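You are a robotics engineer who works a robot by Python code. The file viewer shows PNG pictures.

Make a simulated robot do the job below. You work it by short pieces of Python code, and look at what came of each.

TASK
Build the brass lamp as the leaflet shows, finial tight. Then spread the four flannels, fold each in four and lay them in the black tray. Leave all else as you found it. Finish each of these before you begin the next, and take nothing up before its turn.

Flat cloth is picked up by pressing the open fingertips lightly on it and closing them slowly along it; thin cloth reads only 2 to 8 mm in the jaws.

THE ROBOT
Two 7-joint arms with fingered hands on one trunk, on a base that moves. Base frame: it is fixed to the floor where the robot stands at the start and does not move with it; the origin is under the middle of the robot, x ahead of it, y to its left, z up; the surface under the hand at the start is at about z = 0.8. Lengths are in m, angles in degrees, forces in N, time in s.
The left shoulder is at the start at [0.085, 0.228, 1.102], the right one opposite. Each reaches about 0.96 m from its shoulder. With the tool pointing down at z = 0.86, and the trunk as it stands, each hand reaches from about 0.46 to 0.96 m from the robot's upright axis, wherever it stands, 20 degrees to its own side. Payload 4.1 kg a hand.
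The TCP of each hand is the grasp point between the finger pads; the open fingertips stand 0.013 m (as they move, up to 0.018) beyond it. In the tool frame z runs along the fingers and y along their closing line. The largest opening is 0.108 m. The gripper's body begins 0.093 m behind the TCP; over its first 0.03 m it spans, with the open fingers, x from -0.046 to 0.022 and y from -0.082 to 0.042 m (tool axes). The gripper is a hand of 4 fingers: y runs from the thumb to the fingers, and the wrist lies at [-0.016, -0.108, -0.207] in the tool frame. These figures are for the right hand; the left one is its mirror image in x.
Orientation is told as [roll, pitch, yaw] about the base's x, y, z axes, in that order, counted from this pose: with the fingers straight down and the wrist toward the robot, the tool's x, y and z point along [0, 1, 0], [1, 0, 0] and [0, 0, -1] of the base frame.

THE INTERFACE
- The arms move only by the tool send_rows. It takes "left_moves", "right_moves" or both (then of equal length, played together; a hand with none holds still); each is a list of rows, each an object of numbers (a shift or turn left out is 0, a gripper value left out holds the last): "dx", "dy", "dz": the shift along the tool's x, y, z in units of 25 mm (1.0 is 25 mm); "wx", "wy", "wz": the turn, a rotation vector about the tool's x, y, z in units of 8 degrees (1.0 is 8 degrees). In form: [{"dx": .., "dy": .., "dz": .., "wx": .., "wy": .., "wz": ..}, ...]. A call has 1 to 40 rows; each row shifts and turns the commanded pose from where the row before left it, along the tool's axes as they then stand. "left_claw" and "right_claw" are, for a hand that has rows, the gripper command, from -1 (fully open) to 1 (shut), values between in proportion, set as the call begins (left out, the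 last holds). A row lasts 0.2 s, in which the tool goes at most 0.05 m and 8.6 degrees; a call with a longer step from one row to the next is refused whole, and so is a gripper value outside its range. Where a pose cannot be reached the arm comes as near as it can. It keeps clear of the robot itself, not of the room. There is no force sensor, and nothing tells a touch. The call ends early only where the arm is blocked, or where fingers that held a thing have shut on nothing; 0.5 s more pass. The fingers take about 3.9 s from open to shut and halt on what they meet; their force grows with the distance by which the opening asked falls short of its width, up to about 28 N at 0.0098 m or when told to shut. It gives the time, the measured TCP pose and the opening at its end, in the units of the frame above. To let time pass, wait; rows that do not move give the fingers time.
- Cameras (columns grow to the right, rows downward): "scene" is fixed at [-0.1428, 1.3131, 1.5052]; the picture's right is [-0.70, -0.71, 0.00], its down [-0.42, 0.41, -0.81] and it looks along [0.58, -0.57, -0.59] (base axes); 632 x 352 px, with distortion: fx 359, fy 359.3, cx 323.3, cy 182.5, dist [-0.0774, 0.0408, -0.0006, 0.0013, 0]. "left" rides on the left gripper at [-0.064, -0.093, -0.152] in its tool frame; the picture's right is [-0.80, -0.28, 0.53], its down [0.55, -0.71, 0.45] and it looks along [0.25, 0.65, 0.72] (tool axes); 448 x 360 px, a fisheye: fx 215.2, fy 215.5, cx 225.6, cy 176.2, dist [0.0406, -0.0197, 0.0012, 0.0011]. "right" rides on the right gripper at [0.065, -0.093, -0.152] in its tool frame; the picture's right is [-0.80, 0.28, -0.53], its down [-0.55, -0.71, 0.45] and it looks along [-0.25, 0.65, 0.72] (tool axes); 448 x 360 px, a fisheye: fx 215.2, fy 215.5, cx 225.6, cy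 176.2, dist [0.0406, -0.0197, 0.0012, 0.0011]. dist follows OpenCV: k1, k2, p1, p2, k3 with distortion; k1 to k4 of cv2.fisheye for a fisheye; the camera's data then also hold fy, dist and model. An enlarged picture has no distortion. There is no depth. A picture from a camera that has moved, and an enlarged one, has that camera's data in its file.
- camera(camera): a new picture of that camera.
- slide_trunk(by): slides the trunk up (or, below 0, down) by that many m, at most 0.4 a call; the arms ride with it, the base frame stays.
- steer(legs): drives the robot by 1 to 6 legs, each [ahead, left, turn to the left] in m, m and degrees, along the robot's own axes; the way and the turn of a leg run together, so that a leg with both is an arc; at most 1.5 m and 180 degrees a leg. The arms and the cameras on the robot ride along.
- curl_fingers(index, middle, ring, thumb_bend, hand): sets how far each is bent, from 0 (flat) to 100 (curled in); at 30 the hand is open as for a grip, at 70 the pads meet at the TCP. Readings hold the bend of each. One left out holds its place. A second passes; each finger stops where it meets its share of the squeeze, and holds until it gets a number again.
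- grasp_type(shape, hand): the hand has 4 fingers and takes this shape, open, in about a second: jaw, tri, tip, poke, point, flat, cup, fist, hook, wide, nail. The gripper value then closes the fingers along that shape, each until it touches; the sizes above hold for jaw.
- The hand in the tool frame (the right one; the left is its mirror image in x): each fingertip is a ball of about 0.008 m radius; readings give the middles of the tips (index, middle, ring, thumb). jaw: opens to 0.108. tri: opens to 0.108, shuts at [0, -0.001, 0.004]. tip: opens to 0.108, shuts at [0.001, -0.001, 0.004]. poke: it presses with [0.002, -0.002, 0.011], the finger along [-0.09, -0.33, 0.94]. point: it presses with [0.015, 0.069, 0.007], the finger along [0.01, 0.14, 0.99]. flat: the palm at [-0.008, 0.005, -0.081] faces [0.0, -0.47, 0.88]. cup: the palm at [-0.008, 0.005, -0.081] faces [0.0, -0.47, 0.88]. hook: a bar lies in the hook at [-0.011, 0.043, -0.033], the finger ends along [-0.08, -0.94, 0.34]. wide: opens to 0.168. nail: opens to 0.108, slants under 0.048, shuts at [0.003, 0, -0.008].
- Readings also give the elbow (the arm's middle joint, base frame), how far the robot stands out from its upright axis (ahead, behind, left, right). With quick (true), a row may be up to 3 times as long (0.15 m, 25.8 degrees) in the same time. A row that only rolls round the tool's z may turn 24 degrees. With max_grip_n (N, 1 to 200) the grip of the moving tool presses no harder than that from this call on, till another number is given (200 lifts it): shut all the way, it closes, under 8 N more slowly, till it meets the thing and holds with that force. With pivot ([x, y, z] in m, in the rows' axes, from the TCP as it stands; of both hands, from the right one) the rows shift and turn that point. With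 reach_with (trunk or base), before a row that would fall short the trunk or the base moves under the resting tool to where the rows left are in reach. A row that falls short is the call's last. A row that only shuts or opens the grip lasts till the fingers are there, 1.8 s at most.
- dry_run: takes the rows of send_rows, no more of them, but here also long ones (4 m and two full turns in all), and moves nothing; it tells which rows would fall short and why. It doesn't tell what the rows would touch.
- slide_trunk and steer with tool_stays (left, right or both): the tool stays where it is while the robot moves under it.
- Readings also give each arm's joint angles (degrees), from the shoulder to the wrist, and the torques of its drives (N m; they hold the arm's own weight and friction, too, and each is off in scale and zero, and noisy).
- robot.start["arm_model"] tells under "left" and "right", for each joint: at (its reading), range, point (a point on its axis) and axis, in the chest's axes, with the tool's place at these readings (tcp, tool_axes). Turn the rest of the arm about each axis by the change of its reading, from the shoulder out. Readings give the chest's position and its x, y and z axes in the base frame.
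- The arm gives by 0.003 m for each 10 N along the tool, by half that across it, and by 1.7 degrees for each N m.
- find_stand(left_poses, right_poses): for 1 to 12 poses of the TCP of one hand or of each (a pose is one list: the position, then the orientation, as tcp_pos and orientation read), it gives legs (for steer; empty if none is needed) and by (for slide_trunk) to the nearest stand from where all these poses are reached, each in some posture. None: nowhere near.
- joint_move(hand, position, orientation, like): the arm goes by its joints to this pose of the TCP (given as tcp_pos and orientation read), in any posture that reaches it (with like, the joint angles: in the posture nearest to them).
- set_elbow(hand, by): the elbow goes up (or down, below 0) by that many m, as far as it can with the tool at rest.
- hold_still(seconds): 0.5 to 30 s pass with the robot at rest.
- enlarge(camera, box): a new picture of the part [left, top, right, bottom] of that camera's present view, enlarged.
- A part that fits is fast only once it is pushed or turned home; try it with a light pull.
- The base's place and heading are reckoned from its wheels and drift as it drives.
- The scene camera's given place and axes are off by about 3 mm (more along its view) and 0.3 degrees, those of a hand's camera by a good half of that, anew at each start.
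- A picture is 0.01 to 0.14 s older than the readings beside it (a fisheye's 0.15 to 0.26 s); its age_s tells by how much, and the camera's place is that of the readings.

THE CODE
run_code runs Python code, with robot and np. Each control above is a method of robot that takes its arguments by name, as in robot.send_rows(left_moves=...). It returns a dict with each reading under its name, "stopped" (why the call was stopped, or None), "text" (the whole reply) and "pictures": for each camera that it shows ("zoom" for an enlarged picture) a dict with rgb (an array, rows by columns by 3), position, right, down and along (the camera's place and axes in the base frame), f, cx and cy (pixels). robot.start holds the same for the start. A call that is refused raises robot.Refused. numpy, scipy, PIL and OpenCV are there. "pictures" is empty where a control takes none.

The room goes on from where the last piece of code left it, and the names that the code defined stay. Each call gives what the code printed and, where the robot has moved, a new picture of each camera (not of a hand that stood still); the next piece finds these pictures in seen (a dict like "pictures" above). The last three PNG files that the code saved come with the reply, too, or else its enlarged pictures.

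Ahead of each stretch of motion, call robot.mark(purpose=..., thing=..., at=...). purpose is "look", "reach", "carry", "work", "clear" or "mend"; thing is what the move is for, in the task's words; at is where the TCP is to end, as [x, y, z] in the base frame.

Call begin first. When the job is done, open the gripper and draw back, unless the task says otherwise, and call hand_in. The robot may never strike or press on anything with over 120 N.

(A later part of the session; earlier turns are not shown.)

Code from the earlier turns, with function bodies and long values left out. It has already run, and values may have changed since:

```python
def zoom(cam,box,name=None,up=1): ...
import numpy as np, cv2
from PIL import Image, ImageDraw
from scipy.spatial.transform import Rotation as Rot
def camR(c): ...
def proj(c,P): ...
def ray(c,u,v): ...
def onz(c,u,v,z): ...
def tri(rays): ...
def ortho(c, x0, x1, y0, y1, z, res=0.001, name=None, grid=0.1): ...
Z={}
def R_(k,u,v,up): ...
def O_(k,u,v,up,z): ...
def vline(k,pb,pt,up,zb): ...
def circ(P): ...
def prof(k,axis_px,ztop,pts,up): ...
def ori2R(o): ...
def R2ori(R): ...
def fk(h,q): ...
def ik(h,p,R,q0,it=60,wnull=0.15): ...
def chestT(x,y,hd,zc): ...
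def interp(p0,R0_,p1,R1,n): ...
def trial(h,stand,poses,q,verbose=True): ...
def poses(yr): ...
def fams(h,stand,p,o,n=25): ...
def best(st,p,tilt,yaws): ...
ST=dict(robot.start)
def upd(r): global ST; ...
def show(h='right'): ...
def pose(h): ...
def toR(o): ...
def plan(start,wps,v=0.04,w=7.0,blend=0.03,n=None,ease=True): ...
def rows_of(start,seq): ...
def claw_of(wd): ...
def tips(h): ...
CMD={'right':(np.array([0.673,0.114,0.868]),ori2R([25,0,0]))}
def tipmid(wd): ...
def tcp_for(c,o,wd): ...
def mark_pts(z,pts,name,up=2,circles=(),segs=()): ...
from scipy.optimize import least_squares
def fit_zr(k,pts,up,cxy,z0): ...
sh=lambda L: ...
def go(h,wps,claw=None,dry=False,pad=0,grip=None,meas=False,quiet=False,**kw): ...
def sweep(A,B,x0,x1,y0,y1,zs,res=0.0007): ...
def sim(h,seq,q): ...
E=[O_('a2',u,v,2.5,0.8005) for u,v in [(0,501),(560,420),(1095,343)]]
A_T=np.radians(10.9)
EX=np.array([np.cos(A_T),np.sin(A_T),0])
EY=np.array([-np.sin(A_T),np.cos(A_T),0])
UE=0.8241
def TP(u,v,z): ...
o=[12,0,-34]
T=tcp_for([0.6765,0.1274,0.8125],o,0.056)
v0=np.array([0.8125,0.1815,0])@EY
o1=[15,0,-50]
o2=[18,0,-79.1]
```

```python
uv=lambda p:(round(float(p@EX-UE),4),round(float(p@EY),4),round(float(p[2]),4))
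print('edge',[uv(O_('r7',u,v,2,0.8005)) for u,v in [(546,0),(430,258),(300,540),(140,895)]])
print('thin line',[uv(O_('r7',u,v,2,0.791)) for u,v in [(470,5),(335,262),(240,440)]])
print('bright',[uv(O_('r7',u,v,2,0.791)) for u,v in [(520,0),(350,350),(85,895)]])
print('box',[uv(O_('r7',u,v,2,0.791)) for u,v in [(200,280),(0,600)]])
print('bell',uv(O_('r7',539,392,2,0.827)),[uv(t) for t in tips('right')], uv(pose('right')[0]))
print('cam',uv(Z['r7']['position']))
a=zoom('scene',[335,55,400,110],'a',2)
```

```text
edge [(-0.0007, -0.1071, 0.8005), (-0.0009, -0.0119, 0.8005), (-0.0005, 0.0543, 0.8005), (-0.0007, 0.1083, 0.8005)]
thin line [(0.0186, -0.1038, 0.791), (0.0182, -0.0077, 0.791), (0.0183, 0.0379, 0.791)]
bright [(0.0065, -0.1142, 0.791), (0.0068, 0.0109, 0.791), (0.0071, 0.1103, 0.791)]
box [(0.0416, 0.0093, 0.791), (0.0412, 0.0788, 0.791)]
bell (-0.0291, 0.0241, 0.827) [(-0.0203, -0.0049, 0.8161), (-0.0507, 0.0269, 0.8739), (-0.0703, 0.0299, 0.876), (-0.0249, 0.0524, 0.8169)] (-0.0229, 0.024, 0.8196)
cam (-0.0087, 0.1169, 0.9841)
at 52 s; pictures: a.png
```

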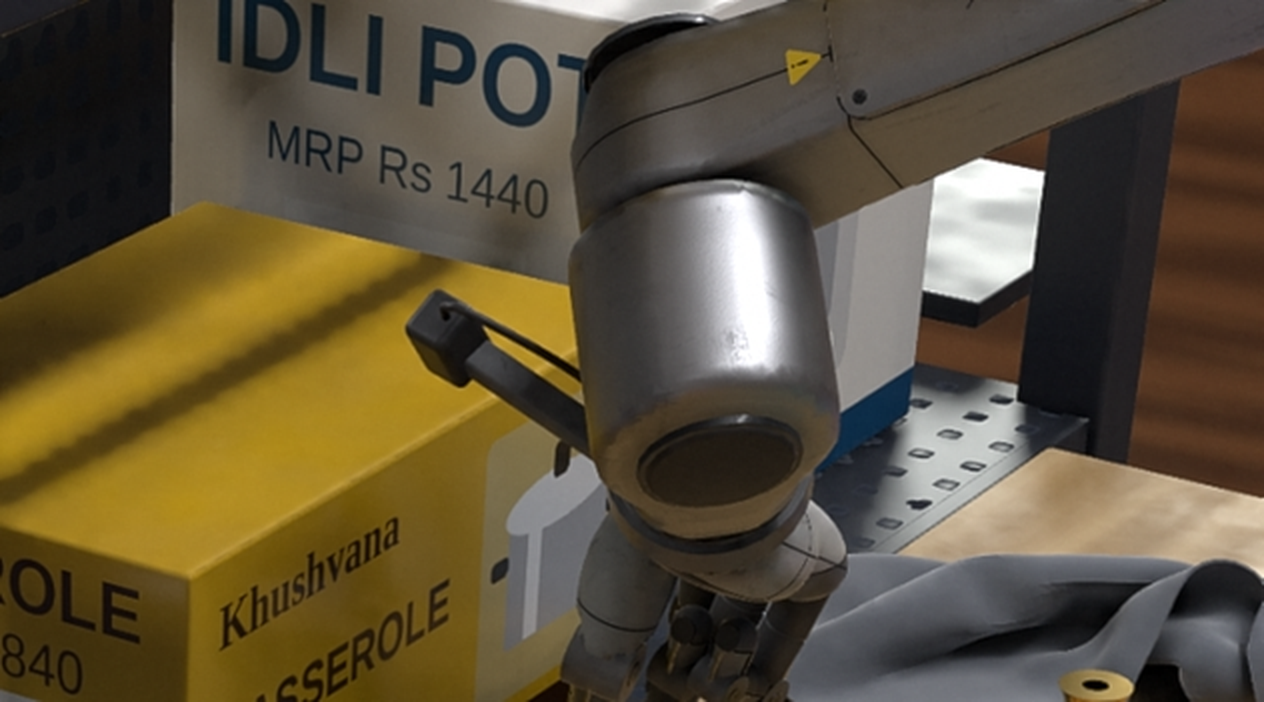

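```python
UE=UE-0.0007
T=tcp_for(TP(UE-0.0284-0.005,0.0241,0.8125),o2,0.05)
r=go('right',[(CMD['right'][0],None)],claw=claw_of(0.058),quiet=True)
r=go('right',[(T,o2)],quiet=True)
r=go('right',[(T,o2)],claw=1,grip=4,pad=3,quiet=True)
r=go('right',[(T+EX*0.030,o2)],v=0.008)
print([uv(t) for t in tips('right')])
Z['s2']=zoom('scene',[350,100,395,128],'a',2)
Z['r7']=zoom('right',[135,140,295,300],'b',2)
```

```text
err mm [-0.3 -0.1 -0.1] deg [0.18 0.14 0.2 ] torq [14.08, 17.45, 7.91, -3.0, -0.15, 0.4, 0.02]
err mm [ 0.1 -0.2 -0.5] deg [0.18 0.14 0.2 ] torq [13.42, 17.63, 7.84, -2.91, -0.1, 0.41, -0.02]
err mm [-0.2 -0.2  0.9] deg [0.2  0.04 0.2 ] torq [12.61, 16.17, 7.64, -2.89, 0.04, 0.37, -0.07]
err mm [-0.5 -0.1  2.3] deg [0.18 0.14 0.3 ] torq [13.62, 15.24, 6.73, -2.9, 0.02, -0.01, 0.02]
t 57.8 right pos [0.8005, 0.1787, 0.8192] ori [17.9, 0.2, -78.8] w 0.0445 bend [54.0, 98.0, 100.0, 54.0]
  tips [[0.0002, 0.0287, 0.0035], [-0.0098, -0.0029, -0.0595], [-0.0267, -0.006, -0.0674], [-0.0021, -0.0303, 0.0027]]
  q [45.3, 79.1, -70.1, 62.8, -124.4, 66.1, -49.5] elbow [0.456, 0.131, 1.191] chest [-0.0776, 0.4733, 1.2208]
[(-0.0021, -0.0046, 0.8158), (-0.0312, 0.0267, 0.8728), (-0.0497, 0.0297, 0.8752), (-0.0049, 0.0544, 0.8161)]
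at 58 s; pictures: scene, right, a.png, b.png
```

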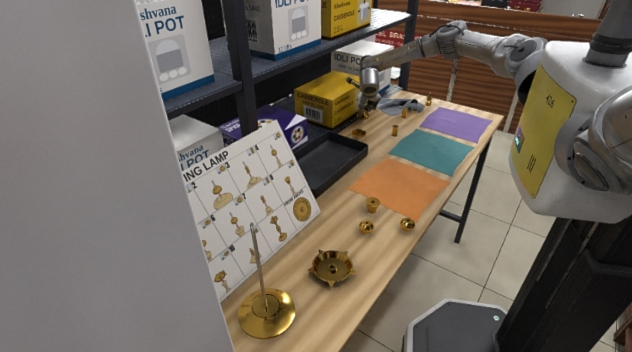

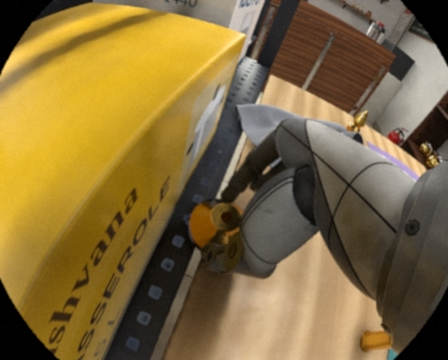

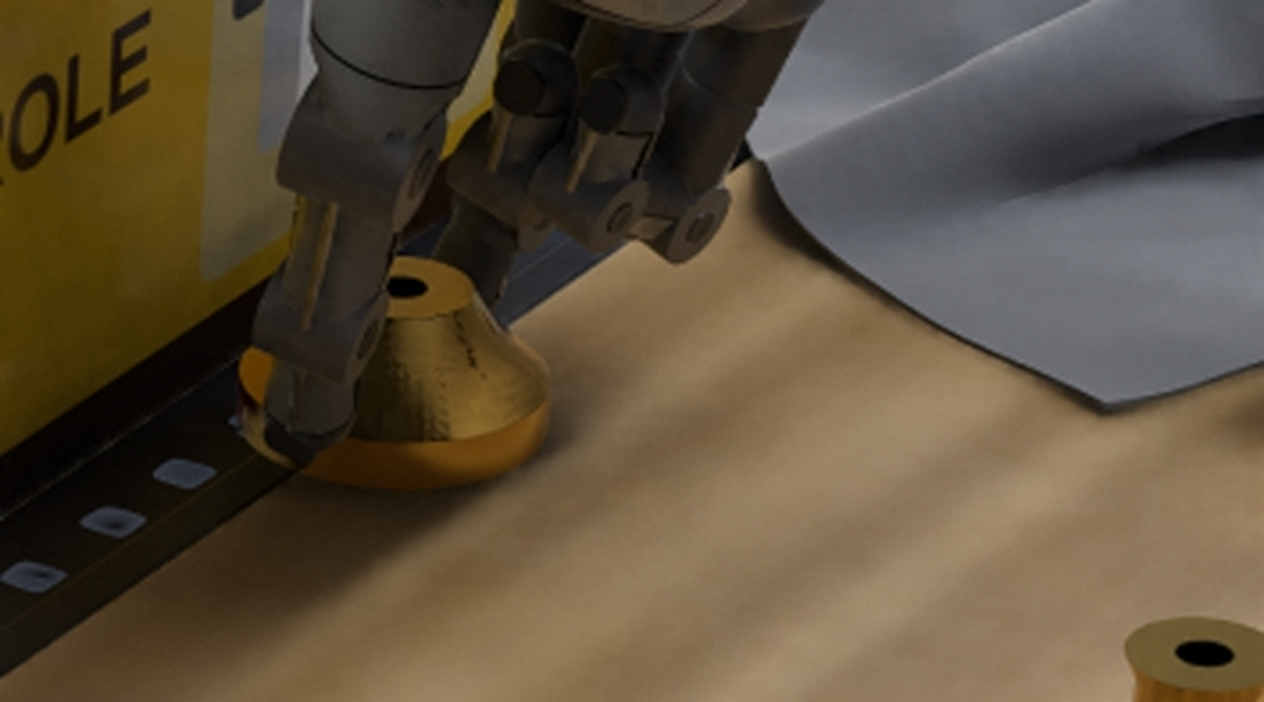

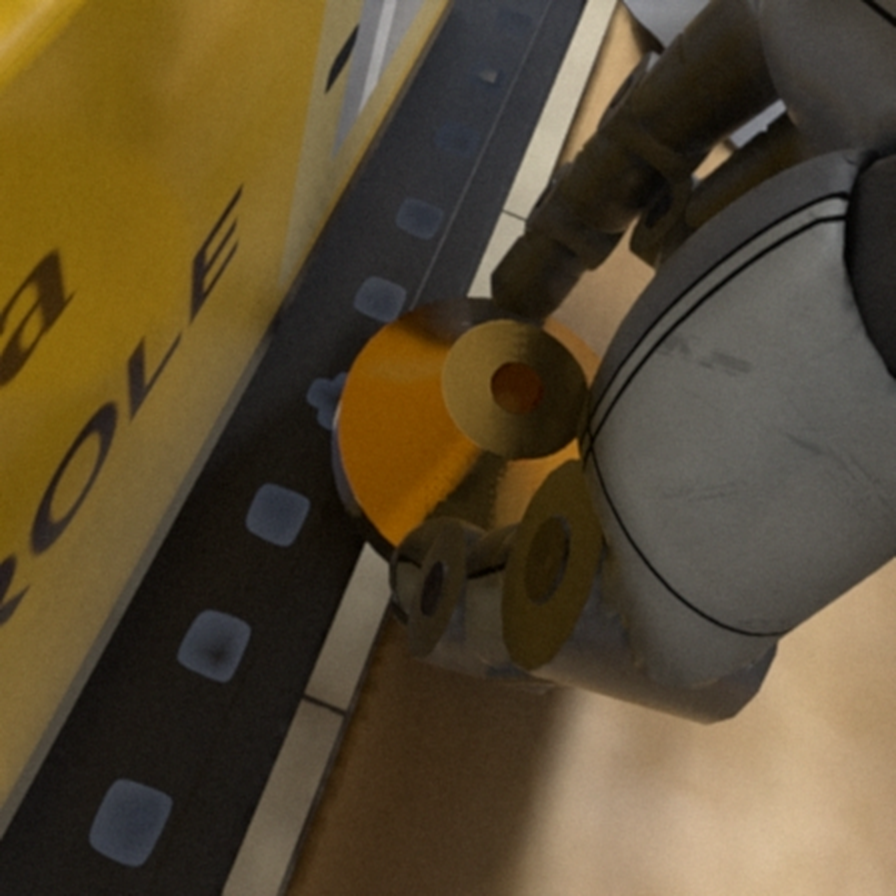

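```python
b=O_('r7',517,387,2,0.827); print(uv(b),'edge',[uv(O_('r7',u,v,2,0.8005)) for u,v in [(618,0),(360,690),(285,895)]])
d=0.008-uv(b)[0]; print(d)
r=go('right',[(CMD['right'][0]+EX*d+[0,0,-0.001],None)],v=0.005)
print([uv(t) for t in tips('right')])
r=go('right',[(CMD['right'][0],None)],claw=claw_of(0.072),pad=2)
Z['s2']=zoom('scene',[350,100,395,128],'a',2)
Z['r7']=zoom('right',[135,140,295,300],'b',2)
```

```text
(-0.0058, 0.0252, 0.827) edge [(0.0001, -0.1185, 0.8005), (-0.0004, 0.0732, 0.8005), (-0.0006, 0.1022, 0.8005)]
0.0138
err mm [-0.3  0.1  1.1] deg [0.08 0.12 0.2 ] torq [13.89, 15.25, 6.46, -3.05, 0.17, 0.35, -0.08]
t 59.1 right pos [0.8142, 0.1815, 0.817] ori [17.9, 0.1, -78.9] w 0.042 bend [54.0, 98.0, 100.0, 55.0]
  tips [[-0.0002, 0.0273, 0.0041], [-0.0098, -0.0029, -0.0595], [-0.0267, -0.006, -0.0674], [-0.0021, -0.03, 0.0027]]
  q [46.1, 77.0, -69.8, 58.6, -124.3, 65.5, -51.8] elbow [0.461, 0.142, 1.184] chest [-0.0772, 0.4733, 1.2208]
[(0.0116, -0.003, 0.813), (-0.0172, 0.027, 0.8706), (-0.0357, 0.03, 0.8729), (0.0092, 0.0543, 0.8138)]
err mm [-0.   0.2 -0.3] deg [0.18 0.14 0.2 ] torq [15.44, 17.2, 7.7, -3.28, -0.14, 0.22, 0.0]
t 61.2 right pos [0.8145, 0.1816, 0.8156] ori [17.9, 0.2, -78.9] w 0.0741 bend [43.0, 93.0, 95.0, 42.0]
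  tips [[0.0, 0.0441, 0.0033], [-0.0109, -0.0038, -0.051], [-0.0276, -0.008, -0.0605], [-0.0048, -0.0437, 0.0029]]
  q [46.1, 77.0, -69.8, 58.5, -124.2, 65.4, -51.7] elbow [0.461, 0.142, 1.184] chest [-0.0767, 0.4731, 1.2208]
at 61 s; pictures: scene, right, a.png, b.png
```

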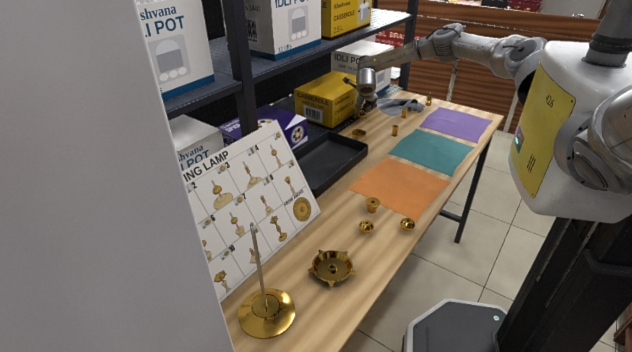

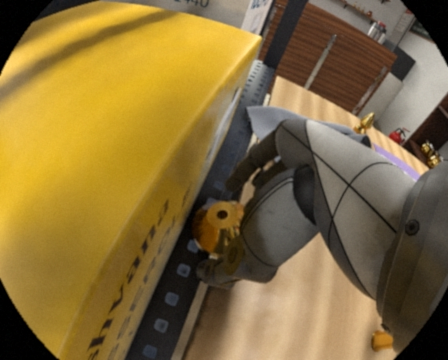

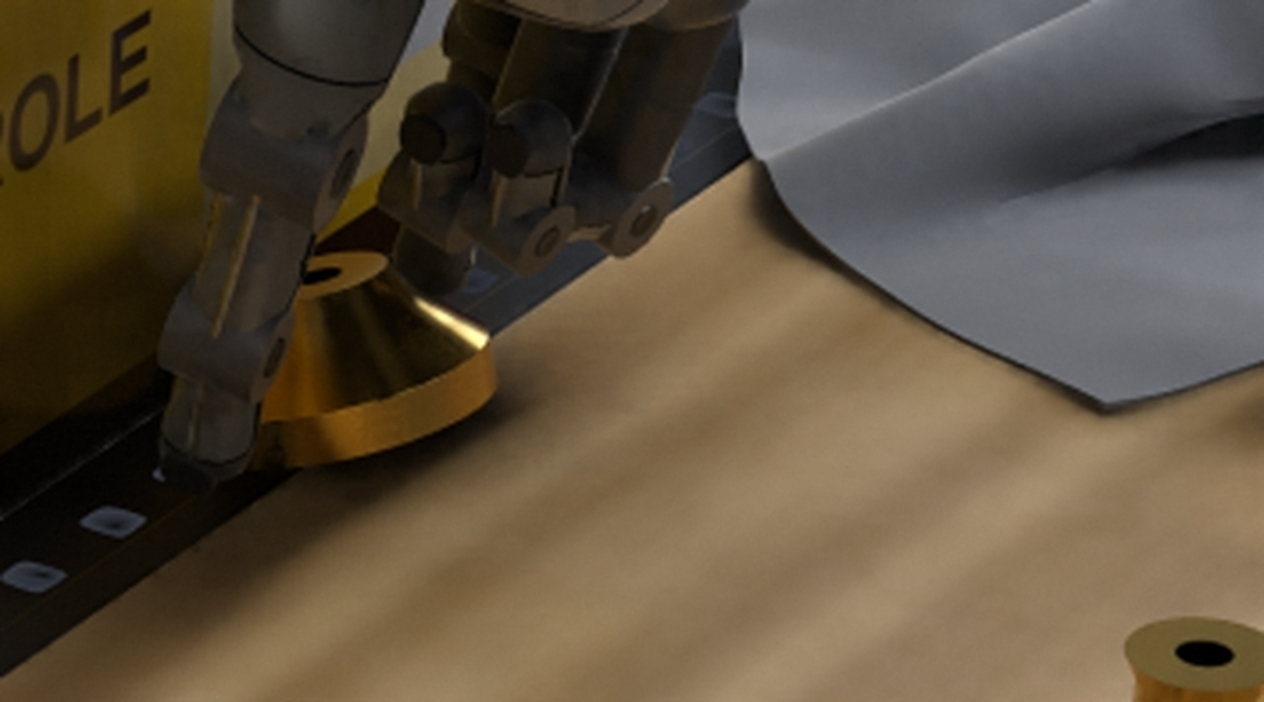

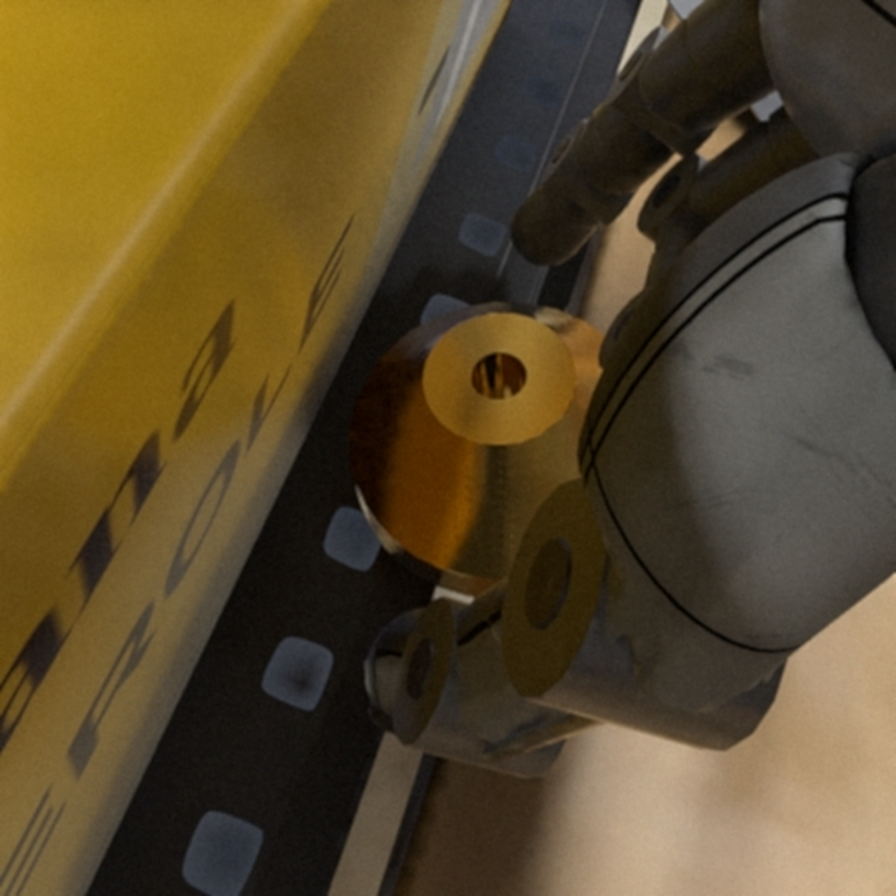

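```python
def circ_res(cam,pts,up,c,n,rad):
    out=[]
    for u,v in pts:
        o,d=ray(cam,(u+0.5)/up-0.5,(v+0.5)/up-0.5); p=o+d*((c-o)@n)/(d@n); out.append(np.linalg.norm(p-c)-rad)
    return out
def bellpose(x):
    d,v,t=x; n=EX*np.sin(t)+np.array([0,0,np.cos(t)]); e=EX*np.cos(t)-np.array([0,0,np.sin(t)])
    return TP(UE,v,0.8005)+e*d,n
def f(x):
    c,n=bellpose(x)
    return circ_res(Z['r7'],[(423,380),(500,312),(575,378),(497,445)],2,c+n*0.0265,n,0.0132)+circ_res(Z['r7'],[(349,440),(385,355),(500,303),(590,327),(385,535),(440,570),(490,579)],2,c+n*0.0087,n,0.028)
s=least_squares(f,[0.008,0.025,0.27]); print(s.x[:2],np.degrees(s.x[2]),np.abs(s.fun).max())
cB,nB=bellpose(s.x); print(uv(cB),uv(cB+nB*0.003),[uv(t) for t in tips('right')])
```

```text
[0.0052 0.0253] 16.109494084398726 0.0007383225743945905
(0.005, 0.0253, 0.7991) (0.0058, 0.0253, 0.802) [(0.0119, -0.0198, 0.8123), (-0.0153, 0.0279, 0.8608), (-0.0341, 0.032, 0.8647), (0.0069, 0.068, 0.8115)]
at 61 s; pictures: none, as the robot has not moved
```

```python
o3=[14,0,-82]; T=tcp_for(TP(UE+0.0085,0.0253,0.8012),o3,0.056)
robot.mark(purpose='reach',thing='bell-shaped lamp part (step 2)',at=list(T))
r=go('right',[(T,o3)],v=0.005)
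print([uv(t) for t in tips('right')])
r=go('right',[(T,o3)],claw=1,grip=14,pad=6)
print([uv(t) for t in tips('right')])
Z['s2']=zoom('scene',[350,100,395,128],'a',2)
Z['r7']=zoom('right',[135,140,295,300],'b',2)
```

```text
err mm [-0.3  0.7 -0.2] deg [0.1  0.01 0.2 ] torq [15.96, 16.71, 6.61, -3.3, -0.14, 0.28, 0.01]
t 62.5 right pos [0.8127, 0.183, 0.8055] ori [14.0, 0.1, -81.8] w 0.0741 bend [43.0, 93.0, 95.0, 42.0]
  tips [[0.0, 0.0441, 0.0033], [-0.0109, -0.0038, -0.051], [-0.0276, -0.008, -0.0605], [-0.0048, -0.0437, 0.0029]]
  q [47.2, 73.7, -69.8, 52.6, -122.0, 68.9, -55.4] elbow [0.469, 0.159, 1.172] chest [-0.0766, 0.4732, 1.2208]
[(0.008, -0.0181, 0.8022), (-0.0135, 0.0308, 0.8524), (-0.0318, 0.0359, 0.8575), (0.0073, 0.0699, 0.8016)]
err mm [-0.1  0.6 -0.8] deg [0.1  0.01 0.2 ] torq [16.02, 16.81, 7.22, -2.89, -0.07, 0.32, -0.02]
t 66.4 right pos [0.8129, 0.1829, 0.8049] ori [14.0, 0.1, -81.8] w 0.0489 bend [52.0, 100.0, 100.0, 52.0]
  tips [[0.0008, 0.0316, 0.0038], [-0.0103, -0.0032, -0.0627], [-0.0271, -0.004, -0.0709], [-0.0026, -0.0306, 0.0033]]
  q [47.2, 73.6, -69.8, 52.6, -122.0, 68.8, -55.4] elbow [0.469, 0.159, 1.171] chest [-0.0765, 0.4732, 1.2208]
[(0.0096, -0.0058, 0.8014), (-0.0156, 0.0302, 0.8633), (-0.0338, 0.0318, 0.8671), (0.0091, 0.0565, 0.8011)]
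at 66 s; pictures: scene, right, a.png, b.png
```

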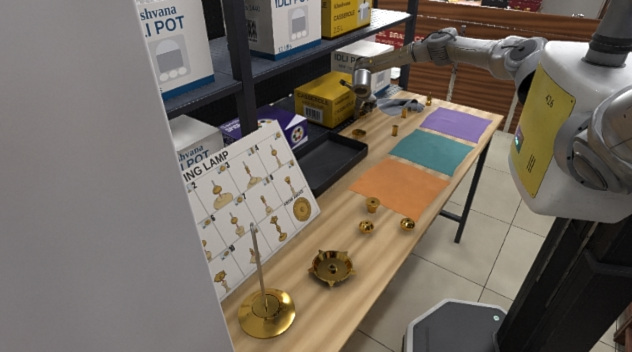

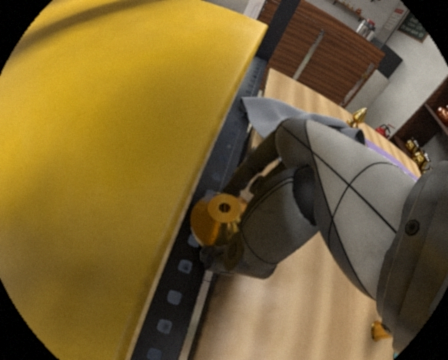

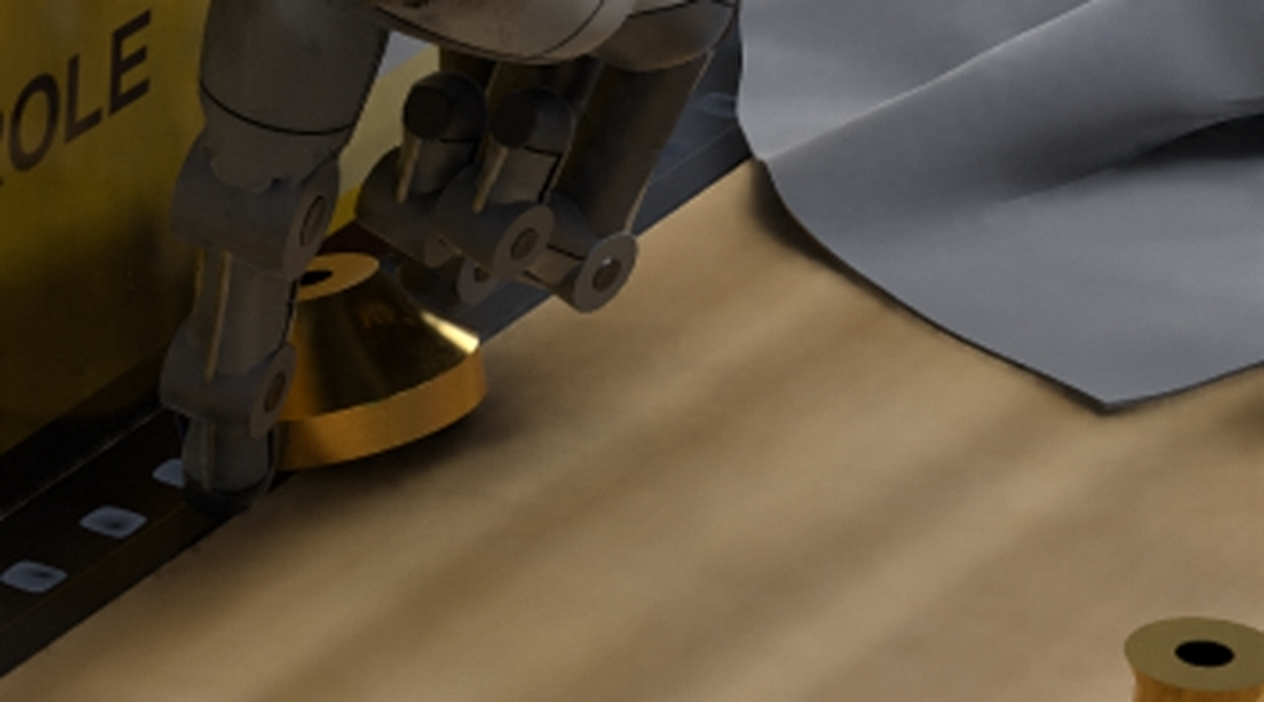

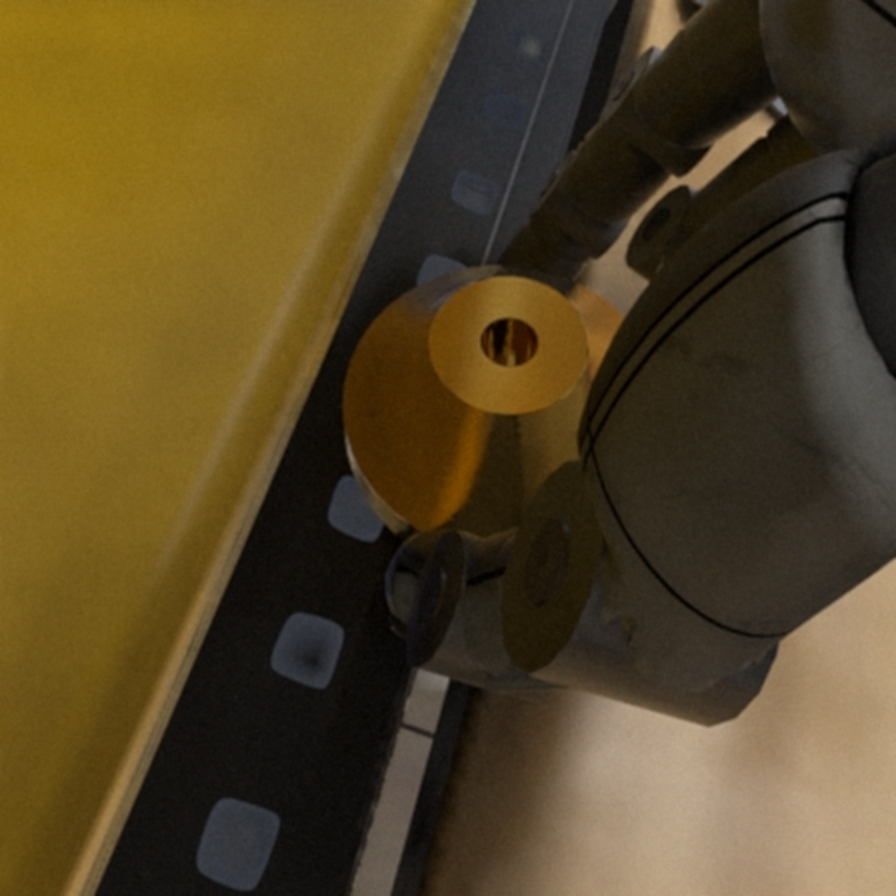

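```python
robot.mark(purpose='carry',thing='bell-shaped lamp part (step 2)',at=[0.27,1.08,0.84])
o4=[30,0,-82]
r=go('right',[(tcp_for(TP(UE+0.007,0.0253,0.815),[18,0,-82],0.056),[18,0,-82]),(tcp_for(TP(UE-0.025,0.0253,0.835),o4,0.056),o4)],v=0.008,w=3,blend=0.008)
print([uv(t) for t in tips('right')])
Z['s2']=zoom('scene',[350,95,395,123],'a',2)
Z['r7']=zoom('right',[165,150,285,270],'b',2)
```

```text
err mm [ 0.   0.4 -1.5] deg [-0.04  0.3   0.2 ] torq [15.23, 17.98, 9.17, -3.59, -0.53, 0.61, 0.07]
t 68.5 right pos [0.7789, 0.1762, 0.8381] ori [29.7, 0.0, -81.8] w 0.0485 bend [52.0, 100.0, 100.0, 53.0]
  tips [[0.0008, 0.0316, 0.0038], [-0.0103, -0.0032, -0.0627], [-0.0271, -0.004, -0.0709], [-0.0028, -0.0315, 0.0032]]
  q [44.4, 85.3, -73.2, 78.4, -133.6, 65.9, -26.7] elbow [0.44, 0.104, 1.218] chest [-0.0763, 0.4729, 1.221]
[(-0.0241, -0.006, 0.8352), (-0.0651, 0.0308, 0.8875), (-0.0836, 0.0325, 0.8863), (-0.0246, 0.0572, 0.8339)]
at 68 s; pictures: scene, right, a.png, b.png
```

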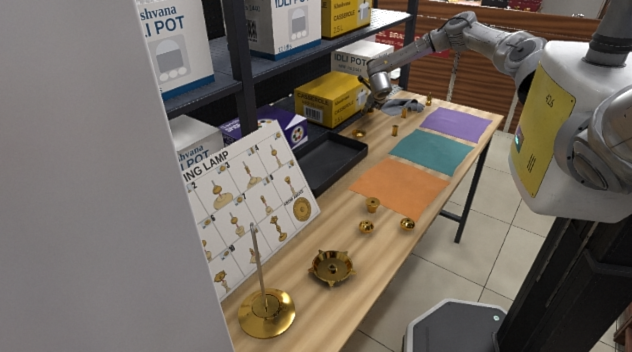

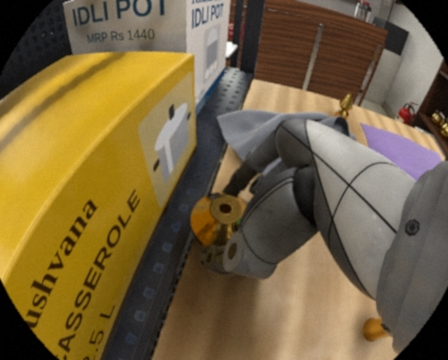

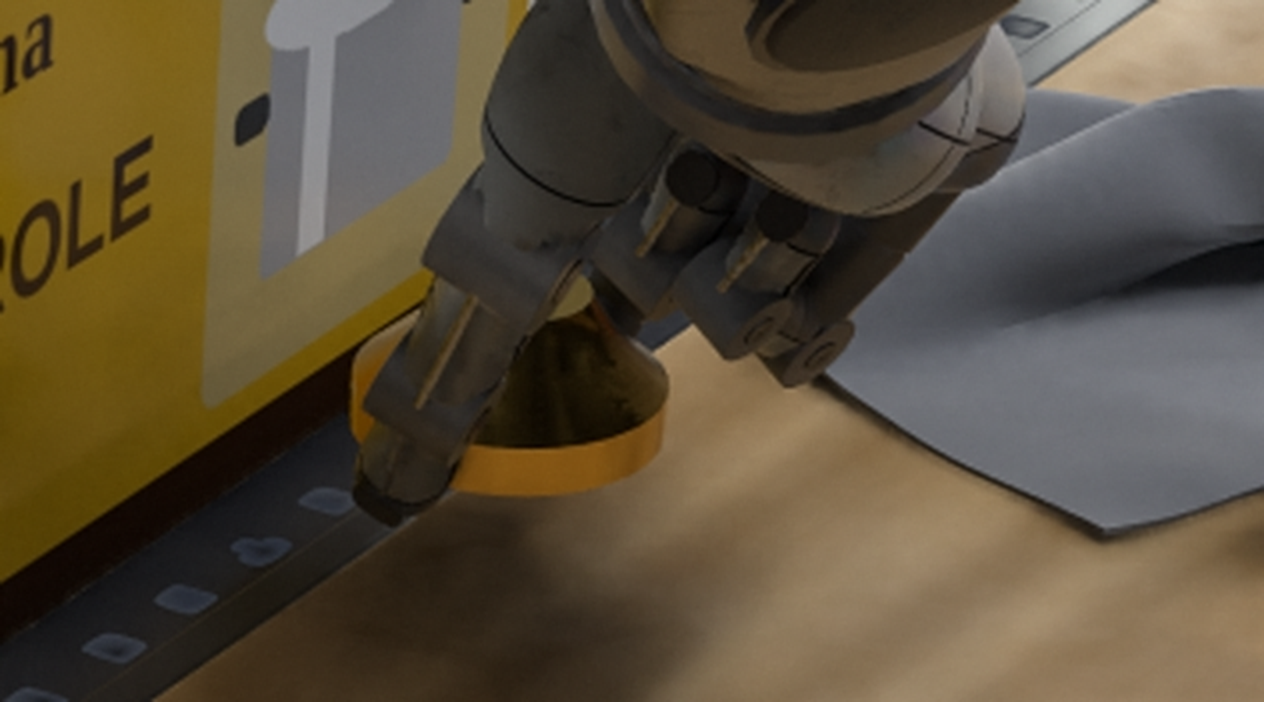

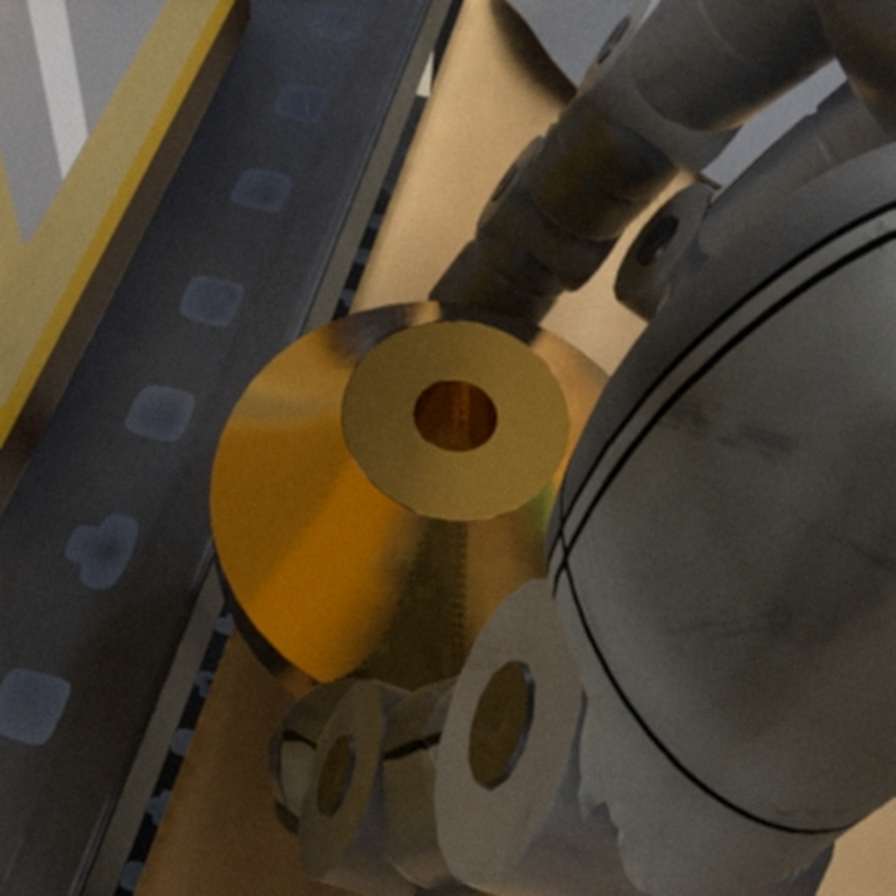

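```python
def fit_part(views,c0,n0=(0,0,1),prior=None):
    """views: list of (cam,up,[(h,rad,pts),...]); returns bottom centre and axis"""
    def un(x):
        n=np.array([x[3],x[4],1.]); return x[:3],n/np.linalg.norm(n)
    def f(x):
        c,n=un(x); out=[]
        for cam,up,cs in views:
            for h,rad,pts in cs: out+=circ_res(cam,pts,up,c+n*h,n,rad)
        if prior is not None: out+=list(prior(c,n))
        return out
    s=least_squares(f,np.r_[c0,n0[0],n0[1]],x_scale=[1,1,1,30,30]); c,n=un(s.x)
    return c,n,np.abs(s.fun).max()
def in_tool(h,c,n):
    p,R=pose(h); return R.T@(c-p),R.T@n
c,n,e=fit_part([(Z['r7'],2,[(0.0262,0.01307,[(342,412),(455,321),(569,425),(462,521),(375,485),(537,352),(374,346),(540,493)]),(0.0087,0.028,[(210,497),(260,370),(350,316),(425,301),(560,337),(606,373),(235,600),(315,680)])])],pose('right')[0]-[0,0,0.007])
print(c,n,e,in_tool('right',c,n), 'tilt',np.degrees(np.arccos(n[2])))
print('tips rel',[( (t-c)@n) for t in tips('right')[[0,3]]])
```

```text
[0.7765 0.1781 0.834 ] [-0.0403  0.0137  0.9991] 0.00026116397868825025 (array([-0.0039, -0.0022,  0.0025]), array([ 0.462 , -0.0193, -0.8867])) tilt 2.442059709616632
tips rel [np.float64(0.00038419345357748884), np.float64(0.00047123305857086056)]
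at 68 s; pictures: none, as the robot has not moved
```

```python
def level(nt,yaw):
    nt=np.array(nt)/np.linalg.norm(nt); y=np.array([0,1.,0]); f=y-nt*(y@nt); f/=np.linalg.norm(f); l=np.cross(nt,f)
    a=np.radians(yaw); W=np.array([[np.cos(a),np.sin(a),0],[-np.sin(a),np.cos(a),0],[0,0,1]]).T
    return W@np.array([f,l,nt])
ct,nt=in_tool('right',c,n)
ROD=np.array([0.2665,1.0805,1.071]); YR=45
side=np.array([np.sin(np.radians(YR)),-np.cos(np.radians(YR)),0])
wps=[([0.73,0.21,0.92],level(nt,-70)),([0.65,0.40,1.04],level(nt,-35)),([0.53,0.64,1.10],level(nt,0)),([0.39,0.90,1.105],level(nt,30)),(ROD+side*0.045+[0,0,0.03],level(nt,YR))]
go('right',wps,dry=True,v=0.035,blend=0.06)
r=go('right',wps,v=0.035,blend=0.06)
```

```text
33 rows: every row is in reach
right fingertips at the last pose, as now bent (base frame): [[0.318, 1.072, 1.096], [0.323, 1.02, 1.152], [0.335, 1.006, 1.151], [0.275, 1.025, 1.097]]
err mm [-1.5  0.4 -0.8] deg [ 0.06 -0.09  0.1 ] torq [25.65, 7.08, 12.01, -1.29, 0.51, -1.08, 0.07]
t 76.3 right pos [0.2968, 1.0491, 1.1002] ori [27.5, 1.0, 45.1] w 0.048 bend [51.0, 100.0, 100.0, 52.0]
  tips [[0.001, 0.0326, 0.0051], [-0.0103, -0.0032, -0.0627], [-0.0271, -0.004, -0.0709], [-0.0028, -0.0315, 0.0032]]
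  q [91.1, 17.0, -63.3, 71.2, -115.4, 61.2, -104.4] elbow [0.422, 0.584, 1.254] chest [-0.0775, 0.4768, 1.2205]
at 76 s; pictures: scene, right
```

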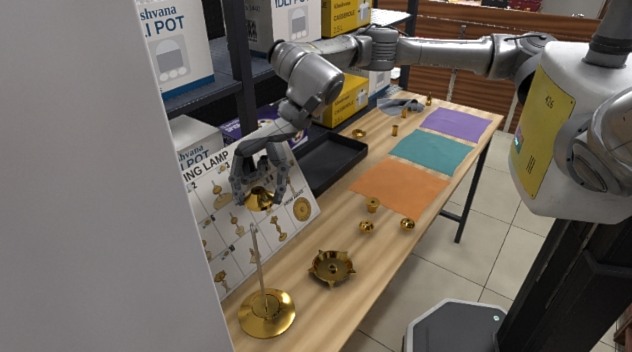

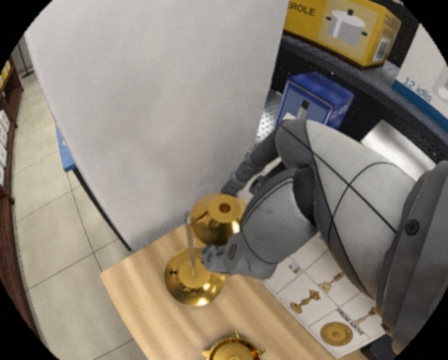

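```python
def zoom_at(cam,P,half,name=None,up=2):
    c=robot.camera(camera=cam)['pictures'][cam]; u,v=proj(c,P)[0]; H,W=c['rgb'].shape[:2]
    hx,hy=(half*632/352,half) if cam=='scene' else (half,half)
    box=[int(max(0,round(u-hx))),int(max(0,round(v-hy))),int(min(W,round(u+hx))),int(min(H,round(v+hy)))]
    return zoom(cam,box,name,up)
Z['h']=zoom('right',[175,180,255,260],'a',2.5)
Z['s']=zoom('scene',[222,178,300,238],'b',2)
lc=robot.camera(camera='left')['pictures']['left']; print(proj(lc,[ROD,pose('right')[0]]))
Z['l']=zoom('left',[255,0,300,20],'c',2.5); print(proj(Z['l'],[ROD,pose('right')[0]]),Z['l']['f'])
```

```text
[[273.0245 -15.8646]
 [278.9744 -30.0608]]
[[ 207.371  -137.2495]
 [ 300.4148 -411.9227]] 1508.7
at 76 s; pictures: a.png, b.png, c.png
```

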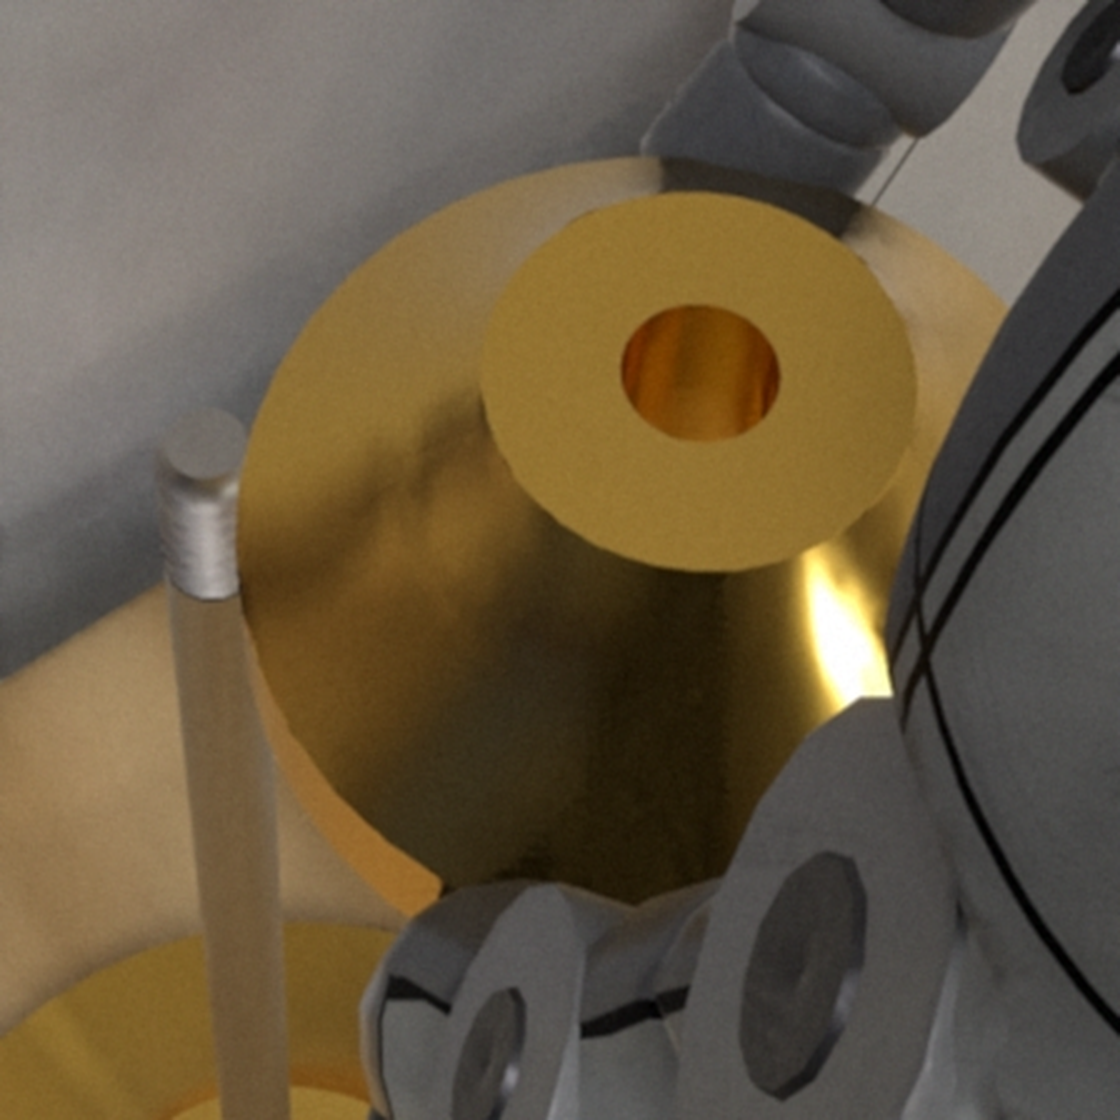

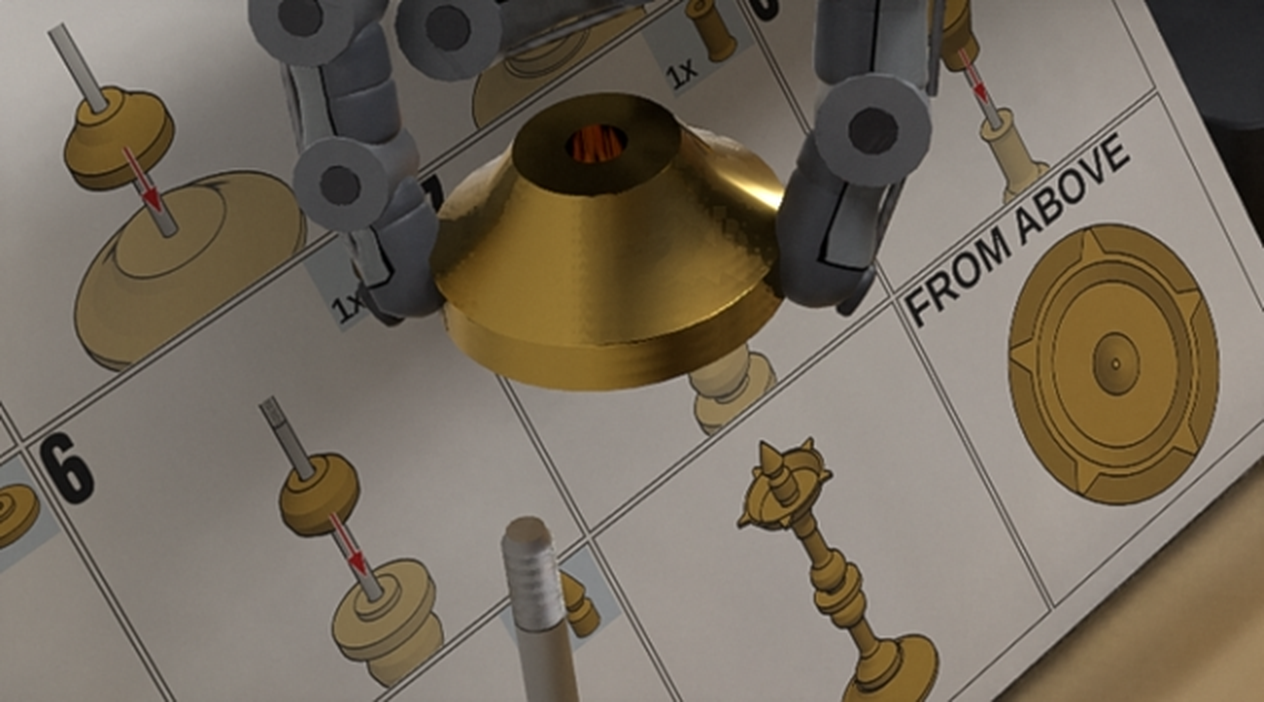

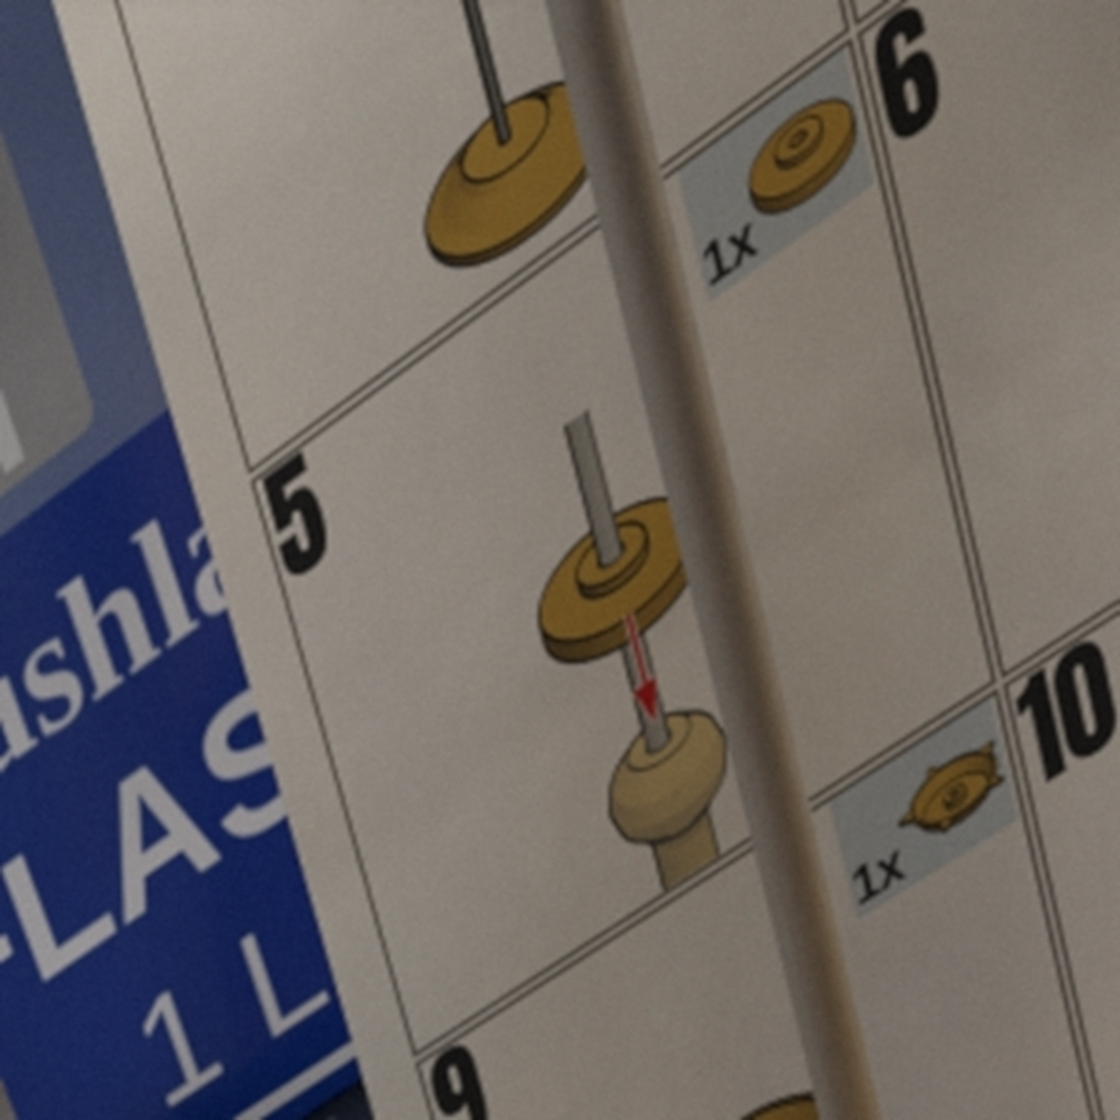

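```python
SC={'yaw':1.4,'t':None}
Rz=lambda a:Rot.from_euler('z',a,degrees=True).as_matrix()
SC['t']=np.array([0.6765,0.1274,0])-Rz(1.4)@np.array([0.6696,0.1111,0])
def sc(cam,dt=(0,0,0)):
    c=dict(cam); R=Rz(SC['yaw']); c['position']=R@np.array(cam['position'])+SC['t']+np.array(dt)
    for k in ('right','down','along'): c[k]=R@np.array(cam[k])
    return c
def rr(cam,u,v,up): return ray(cam,(u+0.5)/up-0.5,(v+0.5)/up-0.5)
hv=(Z['h'],2.5,[(0.0262,0.01307,[(481,370),(690,191),(917,395),(710,572),(540,505),(850,245),(540,238),(850,522)]),(0.0262,0.0047,[(621,372),(700,304),(780,375),(703,442)]),(0.0087,0.028,[(237,520),(300,327),(450,207),(640,156),(830,190),(1000,302),(285,715),(360,820),(440,878)])])
sp=[(0.0262,0.01307,[(513,152),(600,92),(681,134),(590,196),(535,185),(660,172)]),(0.0087,0.028,[(445,288),(500,328),(600,346),(700,325),(760,282),(720,138),(460,192)]),(0.0,0.028,[(450,338),(510,375),(600,390),(700,369),(770,315)])]
c,n,e=fit_part([hv],pose('right')[0]-[0,0,0.007]); print('hand only',c,n,e,in_tool('right',c,n))
def f(x):
    c=x[:3]; n=np.array([x[3],x[4],1]); n/=np.linalg.norm(n); out=[]
    for h,rad,pts in hv[2]: out+=circ_res(hv[0],pts,hv[1],c+n*h,n,rad)
    cam=sc(Z['s'],x[5:8])
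    for h,rad,pts in sp: out+=circ_res(cam,pts,2,c+n*h,n,rad)
    return out+list(x[5:8]*0.01)
s=least_squares(f,np.r_[c,0,0,0,0,0]); x=s.x; c=x[:3]; n=np.array([x[3],x[4],1]); n/=np.linalg.norm(n); print('both',c,n,x[5:],np.abs(s.fun).max(),in_tool('right',c,n))
SC['t']=SC['t']+x[5:8]
rod,e=tri([rr(Z['h'],202,443,2.5),rr(sc(Z['s']),527,532,2)]); print('rod',rod,e)
print('rod foot',O_('sd',619,303,2,0.83), [ (lambda o,d:o+d*(z-o[2])/d[2])(*rr(sc(Z['sd']),619,303,2)) for z in (0.825,0.83)])
print('hand view axis',[ (lambda o,d:np.cross(d[:2]/np.linalg.norm(d[:2]),(rod-o)[:2]))(*rr(Z['h'],u,v,2.5)) for u,v in [(207,597),(236,800),(255,1110)]])
```

```text
hand only [0.2967 1.0484 1.0959] [-0.0108  0.0022  0.9999] 0.0002214888311385249 (array([-0.0024, -0.0005,  0.0036]), array([ 0.4698, -0.0235, -0.8825]))
both [0.2966 1.0482 1.0962] [-0.009   0.0072  0.9999] [0.0018 0.0051 0.0086] 0.0007001848153772791 (array([-0.0023, -0.0007,  0.0033]), array([ 0.4718, -0.0187, -0.8815]))
rod [0.2763 1.0818 1.0755] [0.00021242337594316372, 0.00021242337594298163]
rod foot [0.2844 1.0728 0.83  ] [array([0.2785, 1.0798, 0.825 ]), array([0.2752, 1.0815, 0.83  ])]
hand view axis [array(-0.0005), array(0.0006), array(0.0001)]
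at 76 s; pictures: none, as the robot has not moved
```

```python
ROD=rod.copy(); ct,nt=in_tool('right',c,n)
def part_now(h='right'):
    p,R=pose(h); return p+R@ct,R@nt
def put_over(dz,yaw=45,xy=None,**kw):
    R=level(nt,yaw); tgt=np.r_[ROD[:2] if xy is None else xy,ROD[2]+dz]-R@ct
    r=go('right',[(tgt,R)],meas=True,quiet=True,**kw); c,n=part_now(); print('part-rod mm',np.round((c-ROD)*1000,1),'axis',n.round(3),'w',ST['right_width']); return r
put_over(0.005,v=0.015)
Z['s']=zoom('scene',[226,198,282,240]); 
def overlay(cam,c,n,circs,name,up=2,rodline=True):
    im=cv2.resize(cam['rgb'],None,fx=up,fy=up,interpolation=cv2.INTER_CUBIC).copy()
    f=lambda P:(proj(cam,P)+0.5)*up-0.5
    a=np.cross(n,[1,0,0]); a/=np.linalg.norm(a); b=np.cross(n,a); t=np.linspace(0,2*np.pi,36,endpoint=False)
    for h,rad in circs:
        for u,v in f(c+n*h+rad*(np.outer(np.cos(t),a)+np.outer(np.sin(t),b))): cv2.circle(im,(int(round(u)),int(round(v))),1,(0,255,0),-1)
    if rodline:
        for u,v in f(ROD+np.outer(np.arange(-0.06,0.06,0.003),[0,0,1])): cv2.circle(im,(int(round(u)),int(round(v))),1,(255,0,0),-1)
    Image.fromarray(im).save(name+'.png')
c,n=part_now(); BELL=[(0,0.028),(0.0087,0.028),(0.0262,0.01307),(0.0262,0.0047)]
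overlay(sc(Z['s']),c,n,BELL,'a')
Z['h']=zoom('right',[175,180,275,280]); overlay(Z['h'],c,n,BELL,'b')
```

```text
err mm [-1.1  0.1 -0.9] deg [-0.21 -0.18  0.21] torq [25.15, 7.61, 11.28, -0.56, 0.48, -1.16, 0.11]
part-rod mm [ 0.4 -0.4  4.9] axis [-0.002  0.005  1.   ] w 0.0478
at 78 s; pictures: scene, right, a.png, b.png
```

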